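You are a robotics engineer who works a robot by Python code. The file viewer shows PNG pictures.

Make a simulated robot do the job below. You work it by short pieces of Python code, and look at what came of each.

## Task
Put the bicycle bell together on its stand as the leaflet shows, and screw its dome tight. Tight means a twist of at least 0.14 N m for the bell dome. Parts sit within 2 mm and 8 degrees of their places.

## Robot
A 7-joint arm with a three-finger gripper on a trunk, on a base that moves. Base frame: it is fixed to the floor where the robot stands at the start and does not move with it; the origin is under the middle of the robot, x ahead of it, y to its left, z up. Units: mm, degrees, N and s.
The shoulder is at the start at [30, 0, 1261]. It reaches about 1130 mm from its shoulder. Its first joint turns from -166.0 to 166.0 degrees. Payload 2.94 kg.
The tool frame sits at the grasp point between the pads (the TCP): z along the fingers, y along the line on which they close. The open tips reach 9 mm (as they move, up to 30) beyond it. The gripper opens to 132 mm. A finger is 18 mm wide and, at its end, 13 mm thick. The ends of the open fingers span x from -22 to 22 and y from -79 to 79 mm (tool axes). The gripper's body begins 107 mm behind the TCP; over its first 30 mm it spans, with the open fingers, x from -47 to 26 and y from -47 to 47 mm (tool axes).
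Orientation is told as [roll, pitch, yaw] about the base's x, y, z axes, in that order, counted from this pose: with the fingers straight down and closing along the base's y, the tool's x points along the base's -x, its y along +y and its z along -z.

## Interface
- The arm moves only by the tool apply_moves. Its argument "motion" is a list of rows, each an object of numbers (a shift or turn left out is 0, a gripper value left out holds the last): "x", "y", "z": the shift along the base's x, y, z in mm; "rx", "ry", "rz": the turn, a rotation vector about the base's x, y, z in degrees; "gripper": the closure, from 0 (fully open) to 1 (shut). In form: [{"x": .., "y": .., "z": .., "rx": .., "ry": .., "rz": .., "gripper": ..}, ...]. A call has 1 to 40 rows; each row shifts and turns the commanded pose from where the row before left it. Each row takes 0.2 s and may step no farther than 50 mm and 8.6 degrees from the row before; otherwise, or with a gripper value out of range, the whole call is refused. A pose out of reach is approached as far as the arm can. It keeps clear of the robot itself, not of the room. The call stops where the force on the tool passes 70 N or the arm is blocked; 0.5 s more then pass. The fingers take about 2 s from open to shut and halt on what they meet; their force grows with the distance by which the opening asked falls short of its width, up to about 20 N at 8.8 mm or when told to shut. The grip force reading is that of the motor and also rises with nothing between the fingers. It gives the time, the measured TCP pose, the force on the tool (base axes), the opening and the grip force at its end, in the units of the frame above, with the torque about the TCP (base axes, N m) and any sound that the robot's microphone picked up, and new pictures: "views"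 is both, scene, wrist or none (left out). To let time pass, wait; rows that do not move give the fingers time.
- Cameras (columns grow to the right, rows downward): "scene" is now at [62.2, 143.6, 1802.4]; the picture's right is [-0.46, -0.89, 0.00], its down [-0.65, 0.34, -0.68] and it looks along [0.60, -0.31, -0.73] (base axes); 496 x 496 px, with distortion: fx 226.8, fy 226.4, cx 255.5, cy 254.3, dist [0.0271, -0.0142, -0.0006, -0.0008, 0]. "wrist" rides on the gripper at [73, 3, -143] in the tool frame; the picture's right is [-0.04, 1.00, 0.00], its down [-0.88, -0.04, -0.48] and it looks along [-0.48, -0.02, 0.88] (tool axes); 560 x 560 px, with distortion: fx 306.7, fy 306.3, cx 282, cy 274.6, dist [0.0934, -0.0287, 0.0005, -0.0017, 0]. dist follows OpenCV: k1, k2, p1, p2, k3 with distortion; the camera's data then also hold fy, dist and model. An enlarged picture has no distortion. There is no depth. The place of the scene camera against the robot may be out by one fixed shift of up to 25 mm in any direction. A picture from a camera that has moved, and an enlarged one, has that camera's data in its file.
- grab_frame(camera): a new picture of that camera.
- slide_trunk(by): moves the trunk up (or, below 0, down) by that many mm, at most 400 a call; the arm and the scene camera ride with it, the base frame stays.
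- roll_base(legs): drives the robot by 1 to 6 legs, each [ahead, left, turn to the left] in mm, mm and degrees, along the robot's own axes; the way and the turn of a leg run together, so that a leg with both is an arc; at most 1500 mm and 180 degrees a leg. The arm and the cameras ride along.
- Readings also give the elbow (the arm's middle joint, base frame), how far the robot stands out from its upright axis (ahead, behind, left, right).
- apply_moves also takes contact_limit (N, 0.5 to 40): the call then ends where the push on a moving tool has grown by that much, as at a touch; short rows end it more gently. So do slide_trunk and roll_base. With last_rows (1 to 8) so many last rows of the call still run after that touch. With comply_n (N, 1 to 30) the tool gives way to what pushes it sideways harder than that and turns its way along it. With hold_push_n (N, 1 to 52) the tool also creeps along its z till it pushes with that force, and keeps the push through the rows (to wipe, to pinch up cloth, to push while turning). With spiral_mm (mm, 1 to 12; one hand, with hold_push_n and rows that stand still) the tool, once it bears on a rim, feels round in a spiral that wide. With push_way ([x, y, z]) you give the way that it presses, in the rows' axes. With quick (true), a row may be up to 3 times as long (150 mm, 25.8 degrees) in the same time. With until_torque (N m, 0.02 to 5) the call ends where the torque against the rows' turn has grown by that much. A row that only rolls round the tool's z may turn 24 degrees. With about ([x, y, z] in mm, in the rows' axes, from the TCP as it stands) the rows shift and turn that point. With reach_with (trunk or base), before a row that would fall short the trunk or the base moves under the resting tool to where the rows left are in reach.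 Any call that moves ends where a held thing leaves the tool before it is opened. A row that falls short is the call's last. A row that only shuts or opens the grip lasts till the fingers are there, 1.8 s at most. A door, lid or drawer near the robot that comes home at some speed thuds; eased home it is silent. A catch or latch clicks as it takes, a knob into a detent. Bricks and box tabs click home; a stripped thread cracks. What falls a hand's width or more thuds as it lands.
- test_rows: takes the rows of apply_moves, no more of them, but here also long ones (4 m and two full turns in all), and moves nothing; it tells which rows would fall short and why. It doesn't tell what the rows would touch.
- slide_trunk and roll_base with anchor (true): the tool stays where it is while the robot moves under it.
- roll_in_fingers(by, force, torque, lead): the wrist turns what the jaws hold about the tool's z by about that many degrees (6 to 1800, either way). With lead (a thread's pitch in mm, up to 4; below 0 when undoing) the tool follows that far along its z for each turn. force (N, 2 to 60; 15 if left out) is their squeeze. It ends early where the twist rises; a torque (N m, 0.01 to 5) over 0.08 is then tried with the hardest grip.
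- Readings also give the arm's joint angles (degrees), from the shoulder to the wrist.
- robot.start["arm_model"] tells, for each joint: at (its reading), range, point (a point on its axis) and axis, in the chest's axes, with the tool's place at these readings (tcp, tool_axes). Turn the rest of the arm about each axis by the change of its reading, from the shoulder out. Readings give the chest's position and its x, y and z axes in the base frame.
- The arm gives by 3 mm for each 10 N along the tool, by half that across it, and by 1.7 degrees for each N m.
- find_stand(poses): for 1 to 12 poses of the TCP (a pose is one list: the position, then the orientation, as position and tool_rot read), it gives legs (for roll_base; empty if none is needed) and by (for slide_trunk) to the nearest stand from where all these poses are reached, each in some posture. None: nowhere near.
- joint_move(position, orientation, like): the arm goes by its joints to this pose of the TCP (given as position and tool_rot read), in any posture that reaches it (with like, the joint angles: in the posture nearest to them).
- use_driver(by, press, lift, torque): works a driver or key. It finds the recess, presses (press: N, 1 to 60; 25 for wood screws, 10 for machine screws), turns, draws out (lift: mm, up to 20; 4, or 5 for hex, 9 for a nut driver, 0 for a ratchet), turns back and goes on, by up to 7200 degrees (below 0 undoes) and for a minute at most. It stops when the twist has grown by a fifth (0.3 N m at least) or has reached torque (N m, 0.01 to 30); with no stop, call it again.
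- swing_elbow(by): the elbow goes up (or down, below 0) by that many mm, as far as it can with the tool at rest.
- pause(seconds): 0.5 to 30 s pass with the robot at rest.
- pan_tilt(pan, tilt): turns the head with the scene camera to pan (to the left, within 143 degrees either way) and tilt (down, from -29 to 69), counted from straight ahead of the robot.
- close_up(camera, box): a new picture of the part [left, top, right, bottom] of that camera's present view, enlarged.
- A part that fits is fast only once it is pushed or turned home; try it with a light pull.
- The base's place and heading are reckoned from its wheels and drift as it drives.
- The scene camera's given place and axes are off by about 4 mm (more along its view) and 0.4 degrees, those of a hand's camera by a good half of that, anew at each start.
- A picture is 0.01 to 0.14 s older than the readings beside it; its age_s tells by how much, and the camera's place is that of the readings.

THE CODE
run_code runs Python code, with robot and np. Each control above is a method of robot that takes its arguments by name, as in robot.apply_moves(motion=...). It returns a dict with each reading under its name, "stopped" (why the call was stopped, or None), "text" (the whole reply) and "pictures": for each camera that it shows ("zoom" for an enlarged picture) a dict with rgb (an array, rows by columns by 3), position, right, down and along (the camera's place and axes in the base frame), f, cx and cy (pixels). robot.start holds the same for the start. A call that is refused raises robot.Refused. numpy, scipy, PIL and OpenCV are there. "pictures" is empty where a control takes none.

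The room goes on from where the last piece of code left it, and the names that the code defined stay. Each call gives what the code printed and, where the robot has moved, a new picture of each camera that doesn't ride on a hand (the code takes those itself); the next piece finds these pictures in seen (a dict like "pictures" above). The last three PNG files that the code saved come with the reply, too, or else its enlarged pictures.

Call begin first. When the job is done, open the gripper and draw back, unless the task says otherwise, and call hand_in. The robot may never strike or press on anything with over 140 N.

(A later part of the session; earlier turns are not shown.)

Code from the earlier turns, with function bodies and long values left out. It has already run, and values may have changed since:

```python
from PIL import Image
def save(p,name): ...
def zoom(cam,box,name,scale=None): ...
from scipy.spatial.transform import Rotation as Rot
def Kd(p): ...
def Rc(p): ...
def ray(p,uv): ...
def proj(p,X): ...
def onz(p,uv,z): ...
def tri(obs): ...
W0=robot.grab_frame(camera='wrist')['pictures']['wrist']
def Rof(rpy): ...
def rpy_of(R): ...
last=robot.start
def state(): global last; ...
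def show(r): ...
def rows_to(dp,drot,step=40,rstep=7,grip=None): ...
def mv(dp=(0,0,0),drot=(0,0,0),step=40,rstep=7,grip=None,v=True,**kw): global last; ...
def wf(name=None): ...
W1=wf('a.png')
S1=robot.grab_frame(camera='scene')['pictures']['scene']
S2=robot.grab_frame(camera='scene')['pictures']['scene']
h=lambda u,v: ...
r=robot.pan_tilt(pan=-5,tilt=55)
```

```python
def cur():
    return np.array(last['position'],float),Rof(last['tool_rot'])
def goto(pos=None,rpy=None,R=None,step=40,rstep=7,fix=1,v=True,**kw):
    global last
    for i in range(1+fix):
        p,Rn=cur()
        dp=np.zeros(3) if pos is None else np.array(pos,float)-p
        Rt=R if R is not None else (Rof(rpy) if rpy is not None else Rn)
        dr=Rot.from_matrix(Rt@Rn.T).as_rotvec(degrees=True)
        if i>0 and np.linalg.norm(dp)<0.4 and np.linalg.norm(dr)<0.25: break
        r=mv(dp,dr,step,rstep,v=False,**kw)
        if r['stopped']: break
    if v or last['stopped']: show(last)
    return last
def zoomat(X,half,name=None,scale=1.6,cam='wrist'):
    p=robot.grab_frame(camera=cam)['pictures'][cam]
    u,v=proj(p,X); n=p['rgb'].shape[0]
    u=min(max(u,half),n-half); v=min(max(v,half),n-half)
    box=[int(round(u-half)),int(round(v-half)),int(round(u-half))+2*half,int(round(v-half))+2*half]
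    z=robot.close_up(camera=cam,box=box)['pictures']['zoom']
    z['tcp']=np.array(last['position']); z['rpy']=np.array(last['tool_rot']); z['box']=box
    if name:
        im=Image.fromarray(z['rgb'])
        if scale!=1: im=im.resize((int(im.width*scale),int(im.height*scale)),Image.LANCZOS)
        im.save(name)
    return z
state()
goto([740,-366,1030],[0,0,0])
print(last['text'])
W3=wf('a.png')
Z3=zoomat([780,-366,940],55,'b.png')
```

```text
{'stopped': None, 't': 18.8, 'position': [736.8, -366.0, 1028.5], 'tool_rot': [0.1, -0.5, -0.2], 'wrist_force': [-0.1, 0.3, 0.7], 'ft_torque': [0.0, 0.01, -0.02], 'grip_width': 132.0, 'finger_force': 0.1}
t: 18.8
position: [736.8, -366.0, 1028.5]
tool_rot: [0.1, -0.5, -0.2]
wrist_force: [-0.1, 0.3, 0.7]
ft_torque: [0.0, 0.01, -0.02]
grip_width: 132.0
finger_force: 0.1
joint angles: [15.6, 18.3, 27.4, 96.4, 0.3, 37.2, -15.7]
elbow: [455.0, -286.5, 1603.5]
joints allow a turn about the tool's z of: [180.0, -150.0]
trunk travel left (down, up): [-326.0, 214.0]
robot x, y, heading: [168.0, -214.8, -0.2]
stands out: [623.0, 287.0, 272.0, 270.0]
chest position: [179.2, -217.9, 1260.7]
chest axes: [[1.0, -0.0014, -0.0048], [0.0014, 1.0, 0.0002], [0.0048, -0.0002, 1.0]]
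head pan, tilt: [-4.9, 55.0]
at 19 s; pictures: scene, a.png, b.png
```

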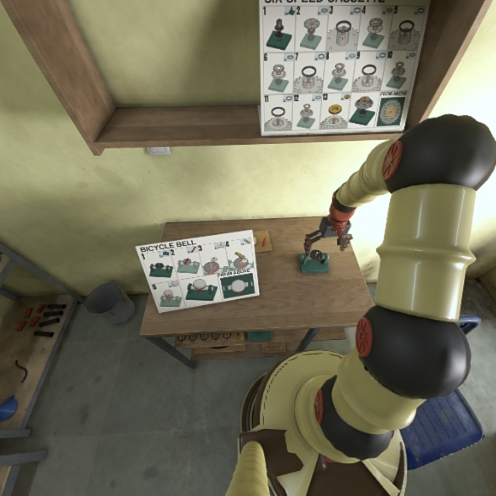

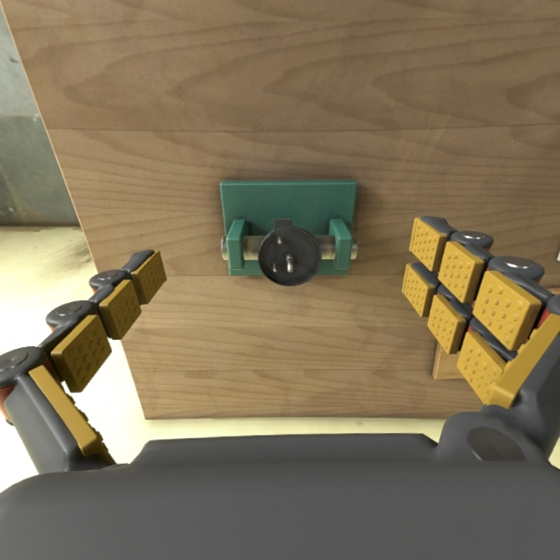

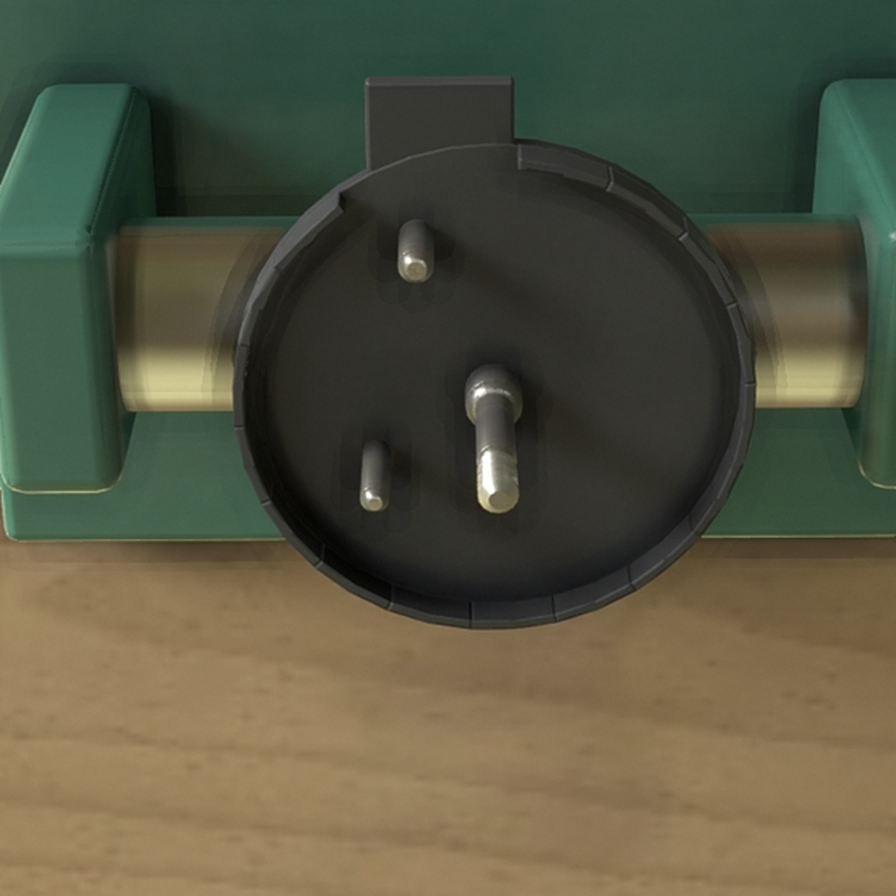

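```python
for i in range(4):
    last=robot.pause(seconds=0.5); print(last['t'],last['position'],last['tool_rot'],last['chest position'])
mv((0,0,-20))
for i in range(4):
    last=robot.pause(seconds=0.5); print(last['t'],last['position'],last['tool_rot'],last['chest position'])
mv((20,0,0))
for i in range(4):
    last=robot.pause(seconds=0.5); print(last['t'],last['position'],last['tool_rot'],last['chest position'])
```

```text
19.3 [736.9, -366.1, 1029.0] [0.1, -0.5, -0.2] [179.1, -217.9, 1260.7]
19.8 [736.5, -366.6, 1029.7] [0.1, -0.5, -0.2] [179.0, -217.9, 1260.7]
20.3 [736.5, -366.6, 1029.6] [0.1, -0.5, -0.2] [179.0, -217.9, 1260.7]
20.8 [736.5, -366.6, 1029.6] [0.1, -0.5, -0.2] [179.0, -217.9, 1260.7]
{'stopped': None, 't': 21.5, 'position': [736.9, -366.0, 1008.2], 'tool_rot': [0.0, -0.3, -0.1], 'wrist_force': [-0.4, 0.0, 0.0], 'ft_torque': [0.0, -0.03, 0.03], 'grip_width': 132.0, 'finger_force': 0.1}
22.0 [736.5, -366.1, 1007.9] [0.1, -0.4, -0.1] [178.9, -217.9, 1260.0]
22.5 [736.5, -366.3, 1008.3] [0.1, -0.5, -0.1] [178.7, -217.8, 1260.0]
23.0 [736.5, -366.3, 1008.3] [0.1, -0.4, -0.1] [178.8, -217.8, 1260.0]
23.5 [736.5, -366.3, 1008.3] [0.1, -0.4, -0.1] [178.8, -217.8, 1260.0]
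{'stopped': None, 't': 24.3, 'position': [755.9, -366.1, 1008.7], 'tool_rot': [0.1, -0.4, -0.1], 'wrist_force': [-0.7, 0.5, 0.0], 'ft_torque': [0.02, 0.0, 0.0], 'grip_width': 132.0, 'finger_force': 0.1}
24.8 [757.1, -365.6, 1009.1] [0.1, -0.4, -0.1] [179.2, -217.8, 1260.0]
25.3 [756.9, -365.6, 1009.2] [0.1, -0.4, -0.1] [179.0, -217.8, 1260.0]
25.8 [756.8, -365.6, 1009.2] [0.1, -0.4, -0.1] [179.0, -217.8, 1260.0]
26.4 [756.8, -365.6, 1009.2] [0.1, -0.4, -0.1] [179.0, -217.8, 1260.0]
at 26 s; pictures: scene
```

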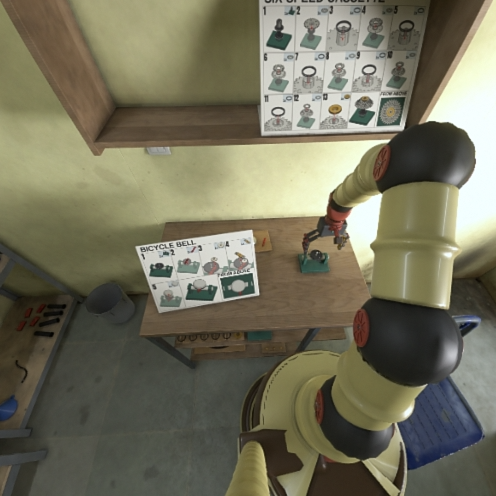

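```python
def settle(s=1.0):
    global last
    last=robot.pause(seconds=s); return last
def goto(pos=None,rpy=None,R=None,step=40,rstep=7,fix=1,v=True,tol=0.4,**kw):
    global last
    for i in range(1+fix):
        p,Rn=cur()
        dp=np.zeros(3) if pos is None else np.array(pos,float)-p
        Rt=R if R is not None else (Rof(rpy) if rpy is not None else Rn)
        dr=Rot.from_matrix(Rt@Rn.T).as_rotvec(degrees=True)
        if i>0 and np.linalg.norm(dp)<tol and np.linalg.norm(dr)<0.25: break
        r=mv(dp,dr,step,rstep,v=False,**kw)
        if r['stopped']:
            print('STOPPED',r['text']); return r
        settle()
    if v: show(last)
    return last
C0=np.array([776,-366,940.])
V={}
goto([766,-366,1000],[0,0,0]); V['a']=zoomat(C0,55,'a.png')
goto([776,-376,1000],[0,0,75]); V['b']=zoomat(C0,55,'b.png')
goto([786,-366,1000],[0,0,140]); V['c']=zoomat(C0,55,'c.png')
print(last['joint angles'])
```

```text
{'stopped': None, 't': 29.8, 'position': [764.1, -364.8, 999.2], 'tool_rot': [0.1, 0.0, -0.1], 'wrist_force': [0.1, 0.3, 0.5], 'ft_torque': [-0.02, 0.01, 0.0], 'grip_width': 132.0, 'finger_force': 0.0}
{'stopped': None, 't': 34.9, 'position': [775.5, -373.9, 1001.0], 'tool_rot': [-0.3, 0.0, 74.8], 'wrist_force': [0.8, 0.8, 1.0], 'ft_torque': [0.0, -0.01, 0.02], 'grip_width': 132.0, 'finger_force': 0.0}
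{'stopped': None, 't': 39.8, 'position': [786.8, -365.9, 999.0], 'tool_rot': [0.0, -0.1, 140.1], 'wrist_force': [0.5, 0.4, -0.7], 'ft_torque': [0.0, 0.05, 0.0], 'grip_width': 132.0, 'finger_force': 0.0}
[14.2, 25.9, 27.0, 87.8, 0.1, 39.1, -154.5]
at 40 s; pictures: scene, a.png, b.png, c.png
```

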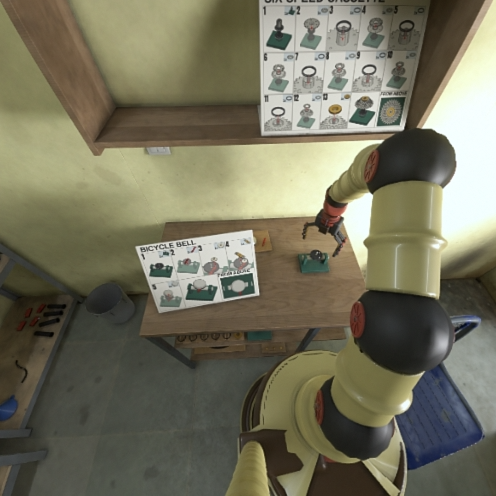

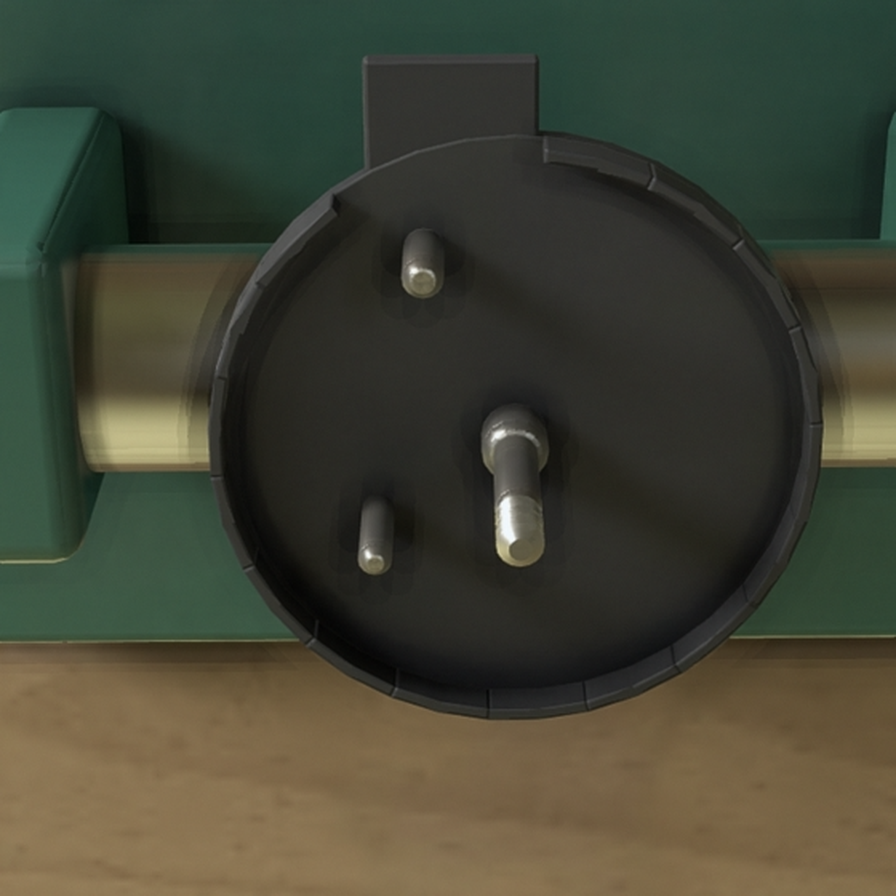

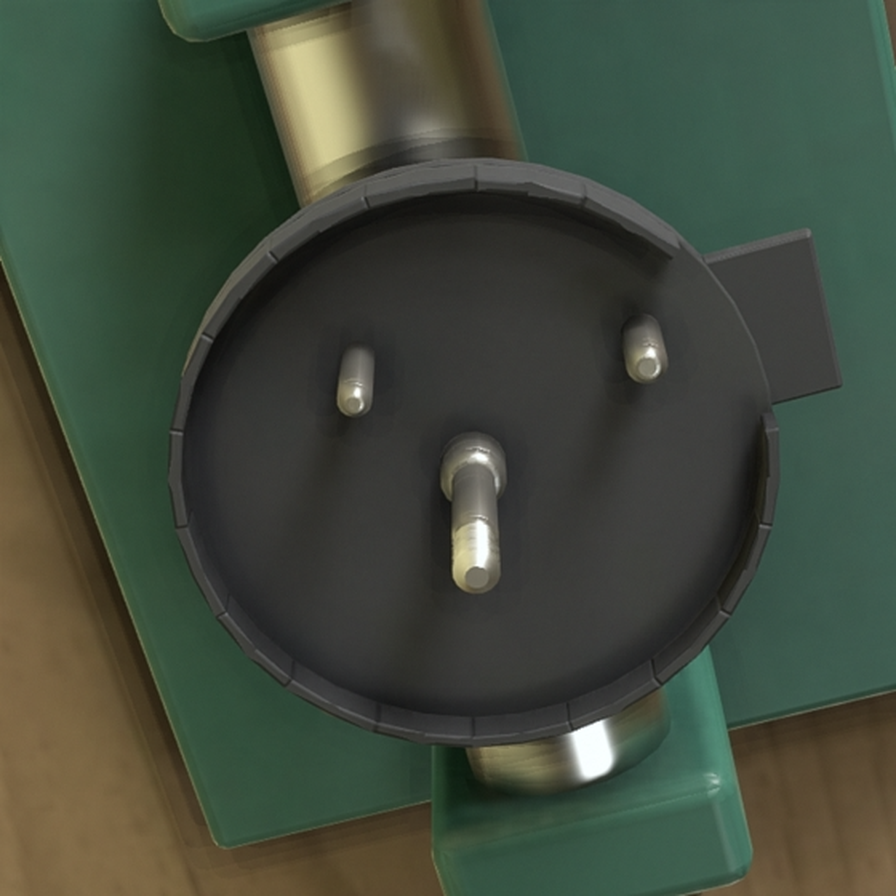

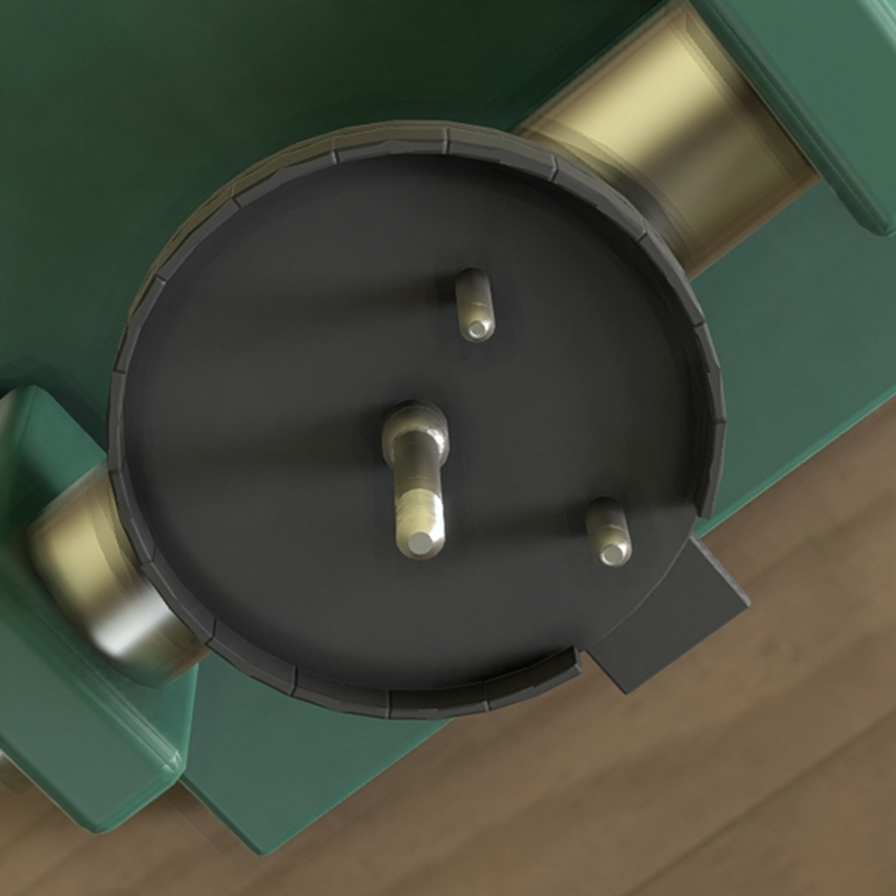

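```python
goto([776,-356,1000],[0,0,20],fix=0,v=False)
goto([776,-356,1000],[0,0,-75]); V['d']=zoomat(C0,55,'a.png')
goto([786,-362,1000],[0,0,-150]); V['e']=zoomat(C0,55,'b.png')
goto([760,-366,1000],[0,0,-50],fix=0,v=False)
goto([740,-366,985],[0,-25,0]); V['f']=zoomat(C0,55,'c.png')
```

```text
{'stopped': None, 't': 50.7, 'position': [773.5, -355.1, 998.7], 'tool_rot': [0.1, -0.2, -75.1], 'wrist_force': [-0.1, -0.7, 0.1], 'ft_torque': [0.01, 0.02, -0.01], 'grip_width': 132.0, 'finger_force': 0.1}
{'stopped': None, 't': 56.2, 'position': [785.8, -361.7, 999.9], 'tool_rot': [0.0, 0.0, -150.1], 'wrist_force': [-0.7, -0.3, 1.3], 'ft_torque': [-0.01, -0.02, -0.02], 'grip_width': 132.0, 'finger_force': 0.0}
{'stopped': None, 't': 65.2, 'position': [739.4, -365.0, 983.8], 'tool_rot': [0.1, -25.2, 0.1], 'wrist_force': [-0.3, -0.2, -0.9], 'ft_torque': [0.02, -0.01, 0.0], 'grip_width': 132.0, 'finger_force': 0.1}
at 65 s; pictures: scene, a.png, b.png, c.png
```

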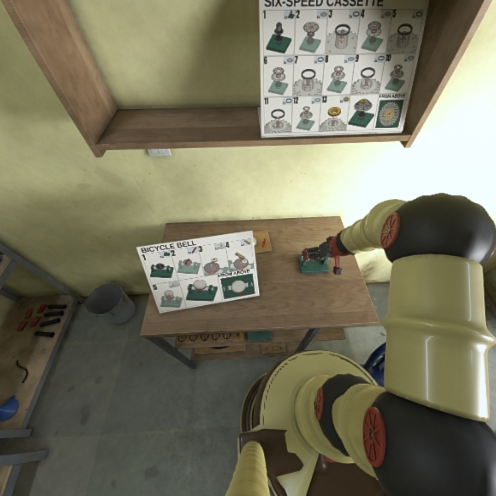

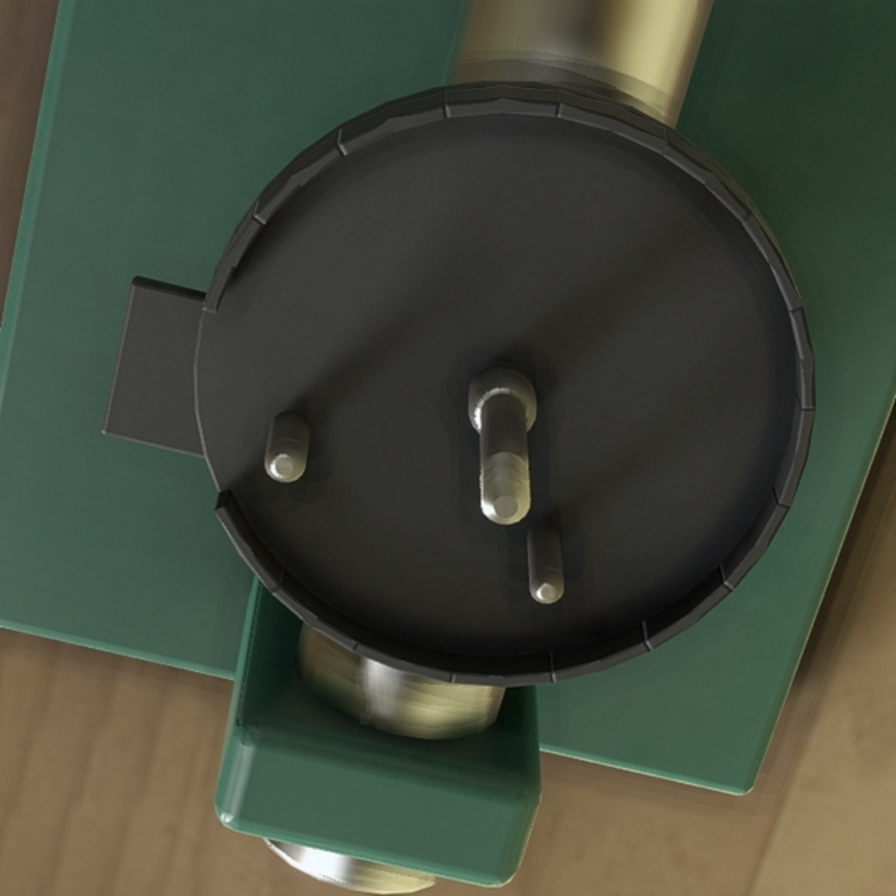

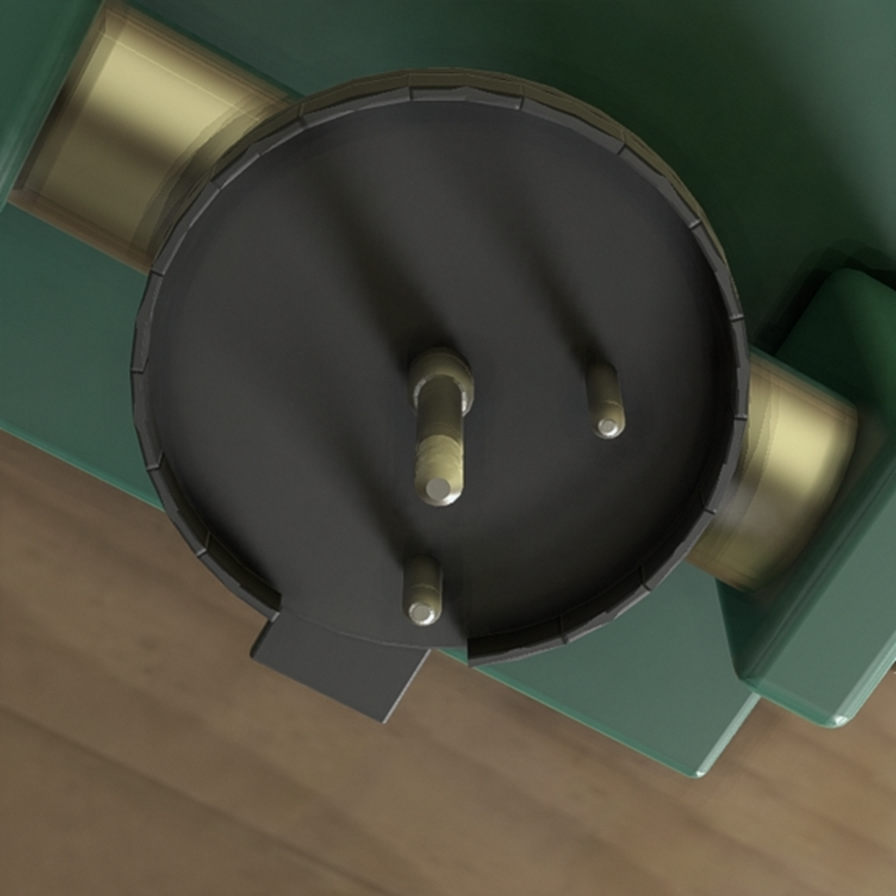

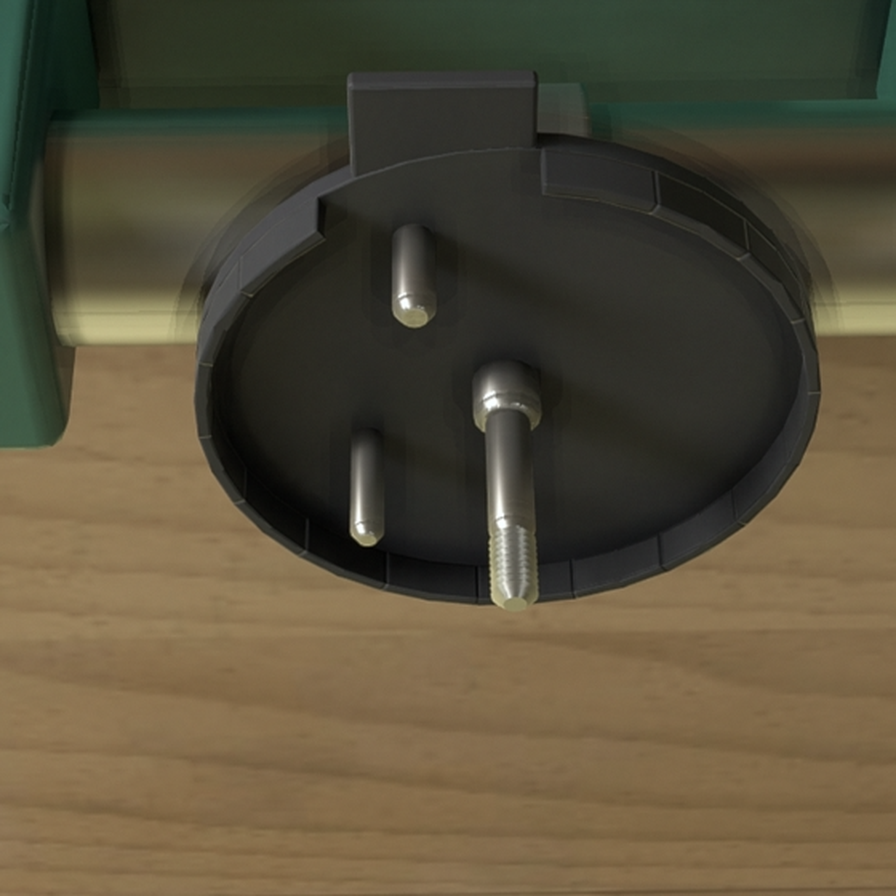

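```python
from scipy.optimize import least_squares
def px(uv,s=1.6): return (np.array(uv,float)+.5)/s-.5
obs={'a':dict(P=(520,550),L=(422,279),G=(374,561),T1=(364,57),T2=(538,55)),
'b':dict(P=(476,577),L=(647,367),G=(353,404),T1=(808,229),T2=(842,386)),
'c':dict(P=(420,543),L=(612,552),G=(477,328),T1=(750,604),T2=(627,694)),
'd':dict(P=(505,507),L=(285,467),G=(547,591),T1=(103,432),T2=(133,277)),
'e':dict(P=(439,489),L=(422,612),G=(608,426),T1=(386,723),T2=(250,656)),
'f':dict(P=(515,604),L=(415,319),G=(367,540),T1=(348,73),T2=(537,71))}
names=['P','L','G','T1','T2']
for n in names: print(n,tri([(V[k],px(obs[k][n])) for k in obs]))
def corr(p,c):
    q=dict(p); R=Rc(p)
    q['position']=np.array(p['position'])+R@c[:3]
    R2=R@Rot.from_rotvec(np.radians(c[3:6])).as_matrix()
    q['right'],q['down'],q['along']=R2.T
    return q
def res(x):
    c=x[:6];P=x[6:].reshape(-1,3);o=[]
    for k in obs:
        q=corr(V[k],c)
        for i,n in enumerate(names):
            o+=list((proj(q,P[i])-px(obs[k][n]))*200/q['f']/0.2)
    o+=list(c[:3]/2.5)+list(c[3:]/0.25)
    return np.array(o)
x0=np.r_[np.zeros(6),np.concatenate([tri([(V[k],px(obs[k][n])) for k in obs])[0] for n in names])]
s=least_squares(res,x0); print(s.x[:6]); print(s.x[6:].reshape(-1,3)); print((res(s.x)[:-6]*0.2).reshape(6,-1))
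print(np.sqrt(np.diag(np.linalg.inv(s.jac.T@s.jac))))
for k in V:
    R=Rof(V[k]['rpy']); print(k,R.T@(V[k]['position']-V[k]['tcp']),R.T@V[k]['along']*100,V[k]['f'],V[k]['cx'],V[k]['cy'],V[k]['box'])
```

```text
P (array([ 777.7 , -362.07,  957.09]), [1.9, 2.32, 1.26, 2.25, 1.86, 1.55])
L (array([ 760.14, -369.34,  940.98]), [1.85, 2.43, 1.29, 2.35, 1.83, 1.46])
G (array([ 784.45, -374.67,  944.  ]), [1.77, 2.3, 1.32, 2.27, 1.79, 1.41])
T1 (array([ 743.63, -373.6 ,  930.99]), [2.06, 2.3, 1.13, 2.57, 1.97, 1.82])
T2 (array([ 744.07, -358.92,  931.04]), [2.02, 2.36, 1.33, 2.45, 2.02, 1.77])
[-0.96 -2.37 -2.19 -0.07 -0.23 -0.03]
[[ 777.96 -362.29  952.56]
 [ 759.85 -369.75  936.12]
 [ 784.88 -375.28  939.1 ]
 [ 742.85 -374.11  925.86]
 [ 743.36 -359.02  925.93]]
[[-0.3  -0.17 -0.26  0.08 -0.18 -0.01 -0.35 -0.18 -0.29 -0.18]
 [-0.88  0.2  -0.87  0.2  -0.78  0.2  -0.68  0.12 -0.72 -0.07]
 [ 0.38  0.27  0.41  0.38  0.38  0.3   0.56  0.05  0.35  0.16]
 [ 0.07 -0.59  0.02 -0.57  0.03 -0.49 -0.06 -0.76 -0.02 -0.58]
 [ 0.28  0.4   0.33  0.45  0.37  0.37  0.22  0.3   0.2   0.34]
 [ 0.37 -0.07  0.32 -0.25  0.4  -0.23  0.37  0.19  0.39  0.15]]
[0.66 0.81 2.09 0.18 0.18 0.21 0.1  0.09 0.46 0.19 0.12 0.38 0.13 0.14 0.39 0.33 0.19 0.34 0.32 0.17 0.34]
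a [  71.31    3.23 -143.29] [-47.67  -2.23  87.88] 1566.3 284.7 445.0 [226, 187, 336, 297]
b [  73.67    2.66 -142.42] [-47.71  -1.92  87.86] 1566.3 264.5 465.3 [230, 183, 340, 293]
c [  72.39    3.   -143.03] [-47.51  -2.17  87.97] 1567.4 224.0 465.5 [238, 183, 348, 293]
d [  71.07    4.29 -142.44] [-47.55  -1.8   87.95] 1567.4 294.7 450.2 [224, 186, 334, 296]
e [  72.35    2.96 -142.1 ] [-47.28  -1.73  88.1 ] 1566.3 289.8 440.0 [225, 188, 335, 298]
f [  72.3     2.67 -143.21] [-47.4   -2.19  88.02] 1566.3 279.7 409.8 [227, 194, 337, 304]
at 65 s; pictures: none, as the robot has not moved
```

```python
CAL=s.x[:6].copy(); PT=dict(zip(names,s.x[6:].reshape(-1,3)))
goto([760,-366,1020],[0,0,0],fix=0,v=False)
goto([900,-260,1010],[0,0,90],fix=0)
print(last['text'])
W4=wf('a.png')
```

```text
{'stopped': None, 't': 72.8, 'position': [898.9, -260.4, 1009.0], 'tool_rot': [-0.4, 0.0, 90.1], 'wrist_force': [0.0, 0.1, 0.7], 'ft_torque': [-0.02, 0.0, -0.03], 'grip_width': 132.0, 'finger_force': 0.0}
t: 72.8
position: [898.9, -260.4, 1009.0]
tool_rot: [-0.4, 0.0, 90.1]
wrist_force: [0.0, 0.1, 0.7]
mean force: [-0.14, -0.43, 0.09]
ft_torque: [-0.02, 0.0, -0.03]
grip_width: 132.0
finger_force: 0.0
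joint angles: [3.5, 32.3, 35.2, 61.8, 0.1, 50.0, -93.8]
elbow: [545.1, -241.7, 1513.9]
trunk travel left (down, up): [-340.0, 200.0]
robot x, y, heading: [168.0, -214.8, -0.2]
stands out: [813.0, 287.0, 273.0, 270.0]
chest position: [181.0, -217.7, 1275.1]
chest axes: [[1.0, -0.0014, -0.0061], [0.0014, 1.0, -0.0006], [0.0061, 0.0006, 1.0]]
head pan, tilt: [-4.9, 55.0]
at 73 s; pictures: scene, a.png
```

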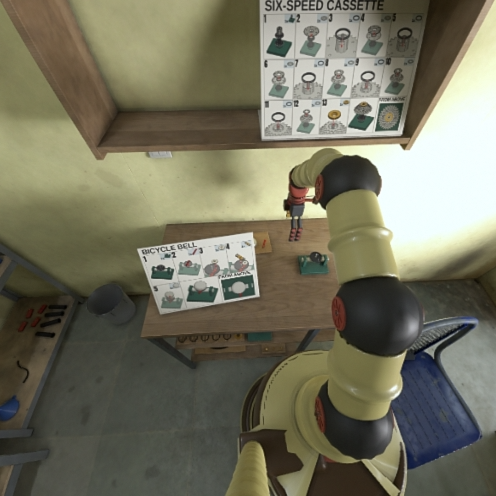

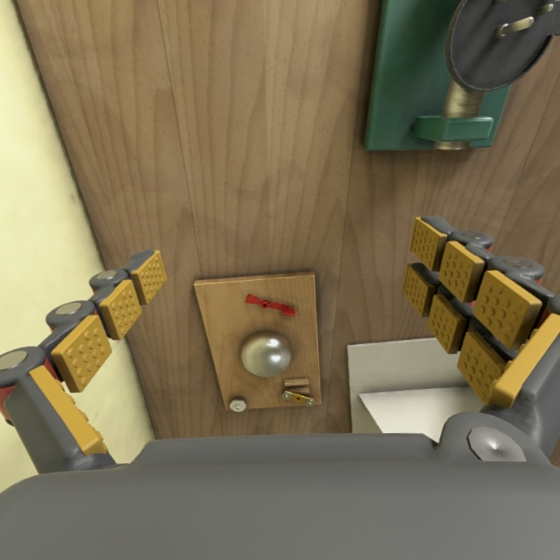

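```python
T1a=zoom('wrist',[222,280,322,380],'a.png',1.6)
T1b=zoom('wrist',[222,335,322,435],'b.png',1.6)
zoom('scene',[235,165,335,265],'c.png',1.8);
```

```text
at 73 s; pictures: a.png, b.png, c.png
```

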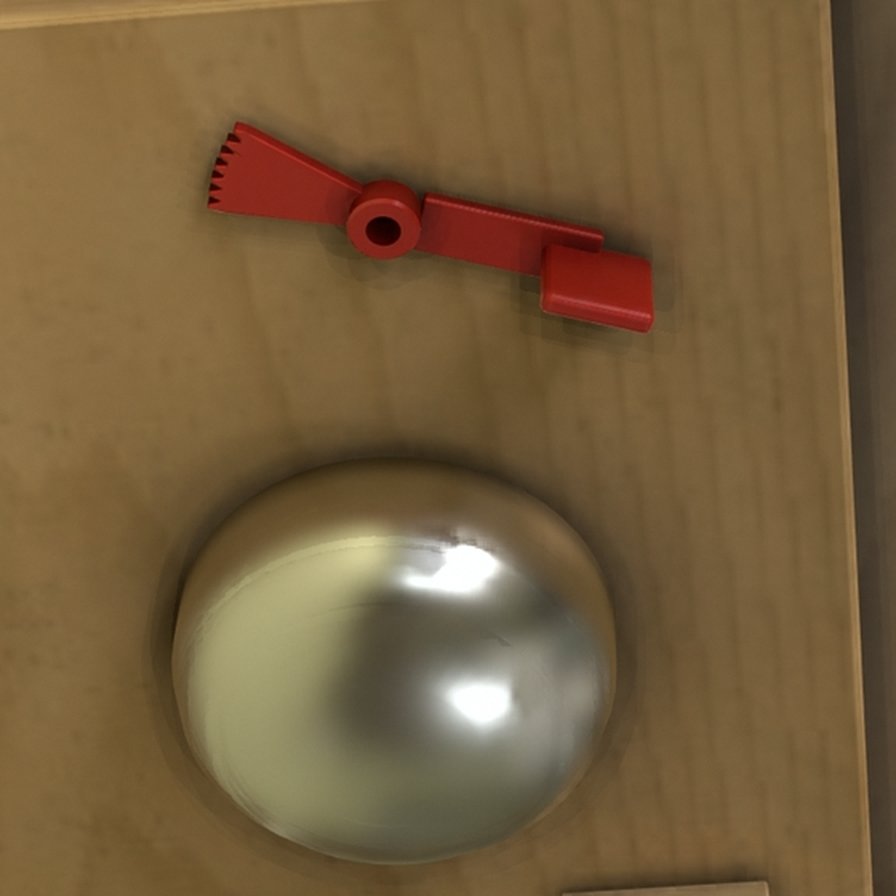

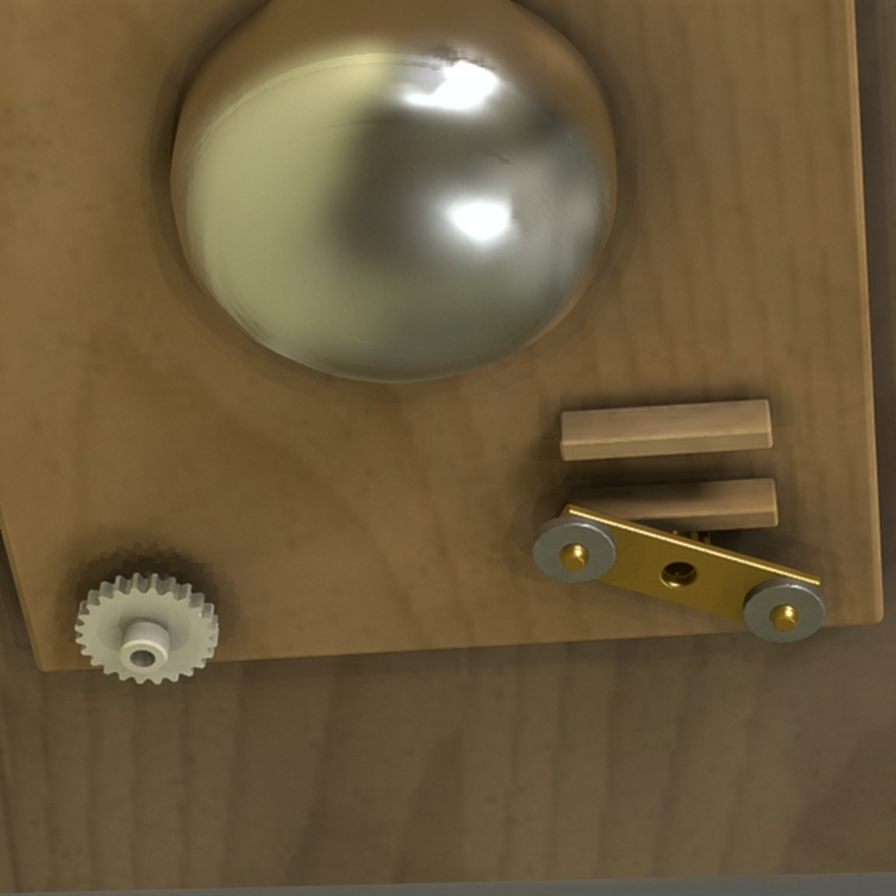

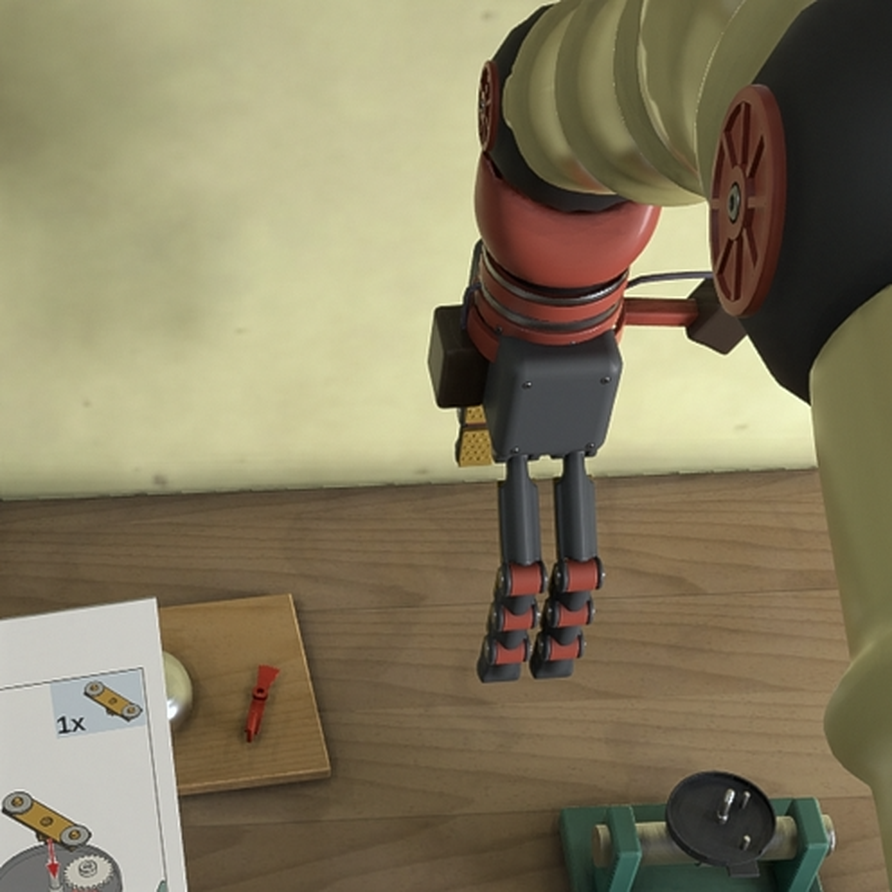

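```python
def grip(g,v=True,**kw):
    global last
    last=robot.apply_moves(motion=[{'gripper':g}],**kw); 
    if last['stopped']: print(last['text'])
    settle(0.7)
    if v: print('g',g,'width',last['grip_width'],'force',last['finger_force'],last['position'],last['mean force'])
    return last
ims=[]
for g in [0.5,0.8,0.9,0.96]:
    grip(g); p=wf(); ims.append(p['rgb'])
Image.fromarray(np.vstack([np.hstack(ims[:2]),np.hstack(ims[2:])])).save('a.png')
p0,R=cur()
zoomat(p0,70,'b.png')
zoom('scene',[255,175,335,255],'c.png',1.8);
```

```text
g 0.5 width 65.6 force 0.0 [899.0, -260.8, 1009.3] [0.0, 0.15, 0.27]
g 0.8 width 26.9 force 0.0 [898.7, -260.7, 1009.0] [0.22, 0.48, 0.04]
g 0.9 width 12.6 force 0.1 [898.6, -261.9, 1009.3] [-0.16, -0.33, -0.1]
g 0.96 width 5.4 force 0.0 [899.1, -260.4, 1009.4] [-0.12, -0.34, -0.16]
at 80 s; pictures: scene, a.png, b.png, c.png
```

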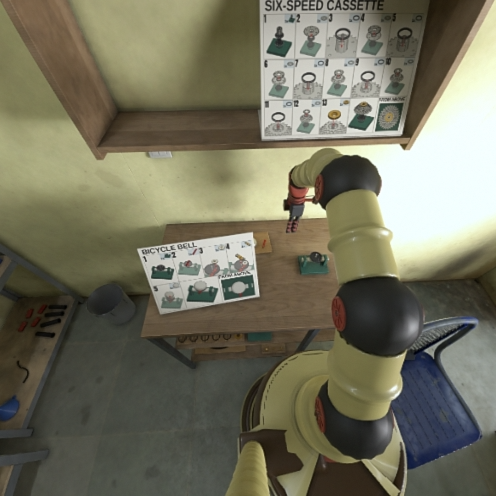

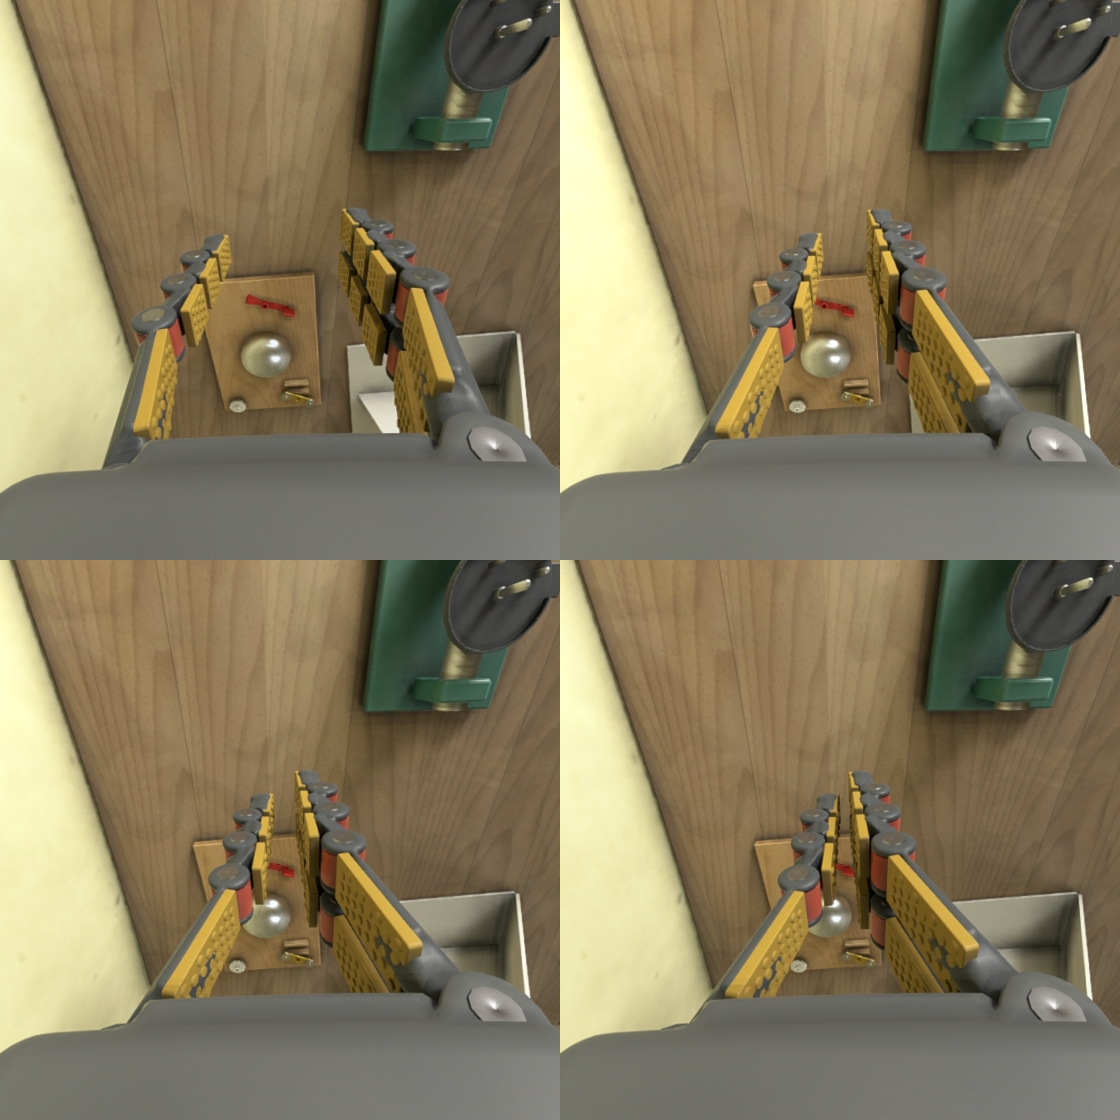

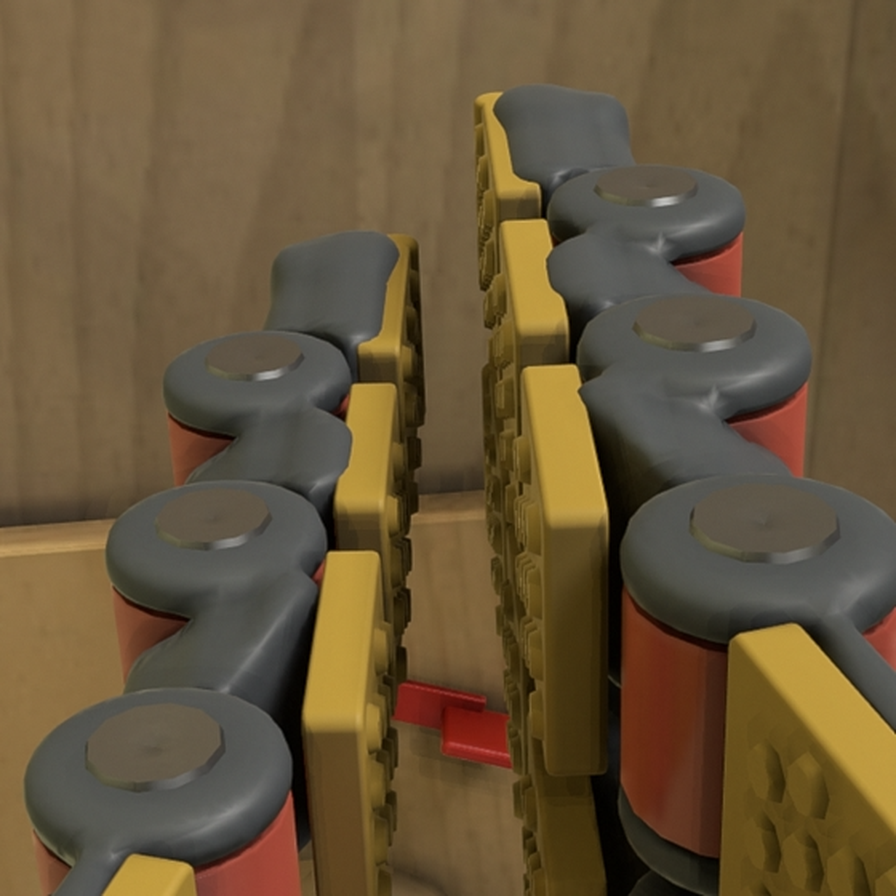

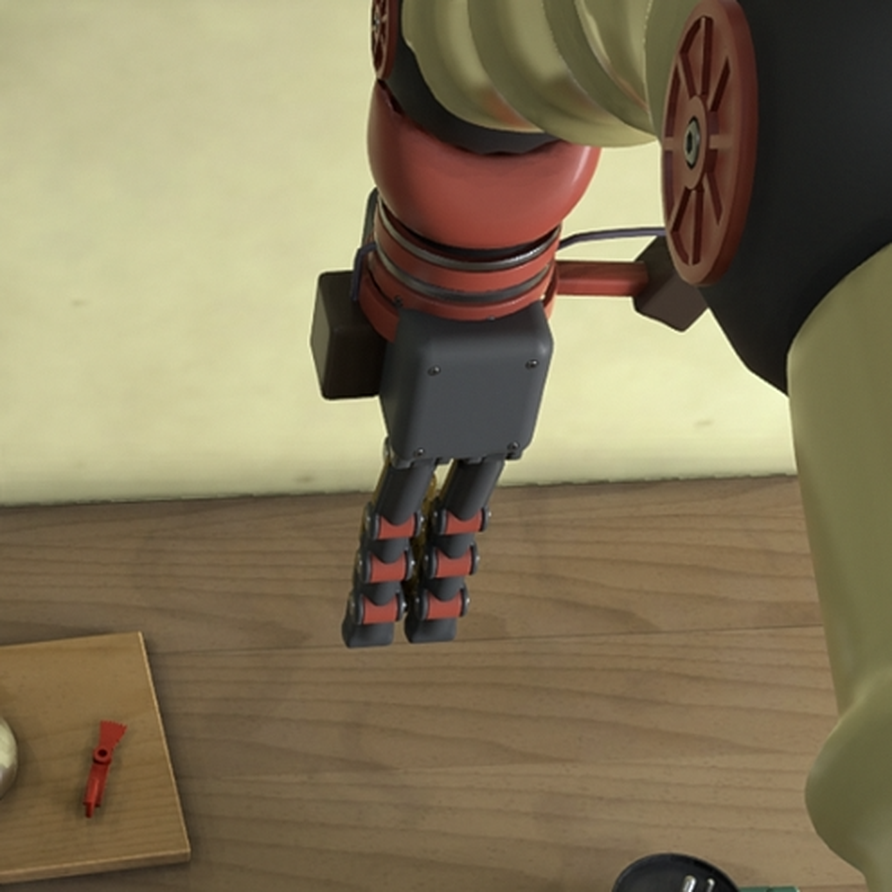

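```python
FG={}
grip(0.8); FG[27]=zoom('wrist',[225,195,345,315],'a.png',1.6); FG[27]['w']=last['grip_width']
grip(0.5); FG[65]=zoom('wrist',[205,185,385,365],'b.png',1.6); FG[65]['w']=last['grip_width']
grip(0.0); FG[132]=zoom('wrist',[385,200,505,320],'c.png',1.6); FG[132]['w']=last['grip_width']
def intool(p):
    q=dict(p); R=Rof(p['rpy']) if 'rpy' in p else Rof(last['tool_rot']); t=p['tcp'] if 'tcp' in p else np.array(last['position'])
    q['position']=R.T@(p['position']-t)
    for k in ['right','down','along']: q[k]=R.T@p[k]
    return q
L_=[intool(V[k]) for k in V]+[intool(FG[132])]
print(np.mean([q['position'] for q in L_],0),np.mean([Rc(q) for q in L_],0).T*100)
```

```text
g 0.8 width 26.3 force 0.1 [899.5, -261.3, 1008.5] [-0.1, -0.18, -0.2]
g 0.5 width 65.2 force 0.1 [898.7, -260.7, 1009.7] [0.61, -0.13, 0.03]
g 0.0 width 132.0 force 0.0 [897.0, -260.8, 1009.1] [0.15, 0.13, 0.17]
[  72.27    2.91 -142.93] [[ -4.3   99.91   0.  ]
 [-87.9   -3.78 -47.53]
 [-47.49  -2.05  87.98]]
at 86 s; pictures: scene, a.png, b.png, c.png
```

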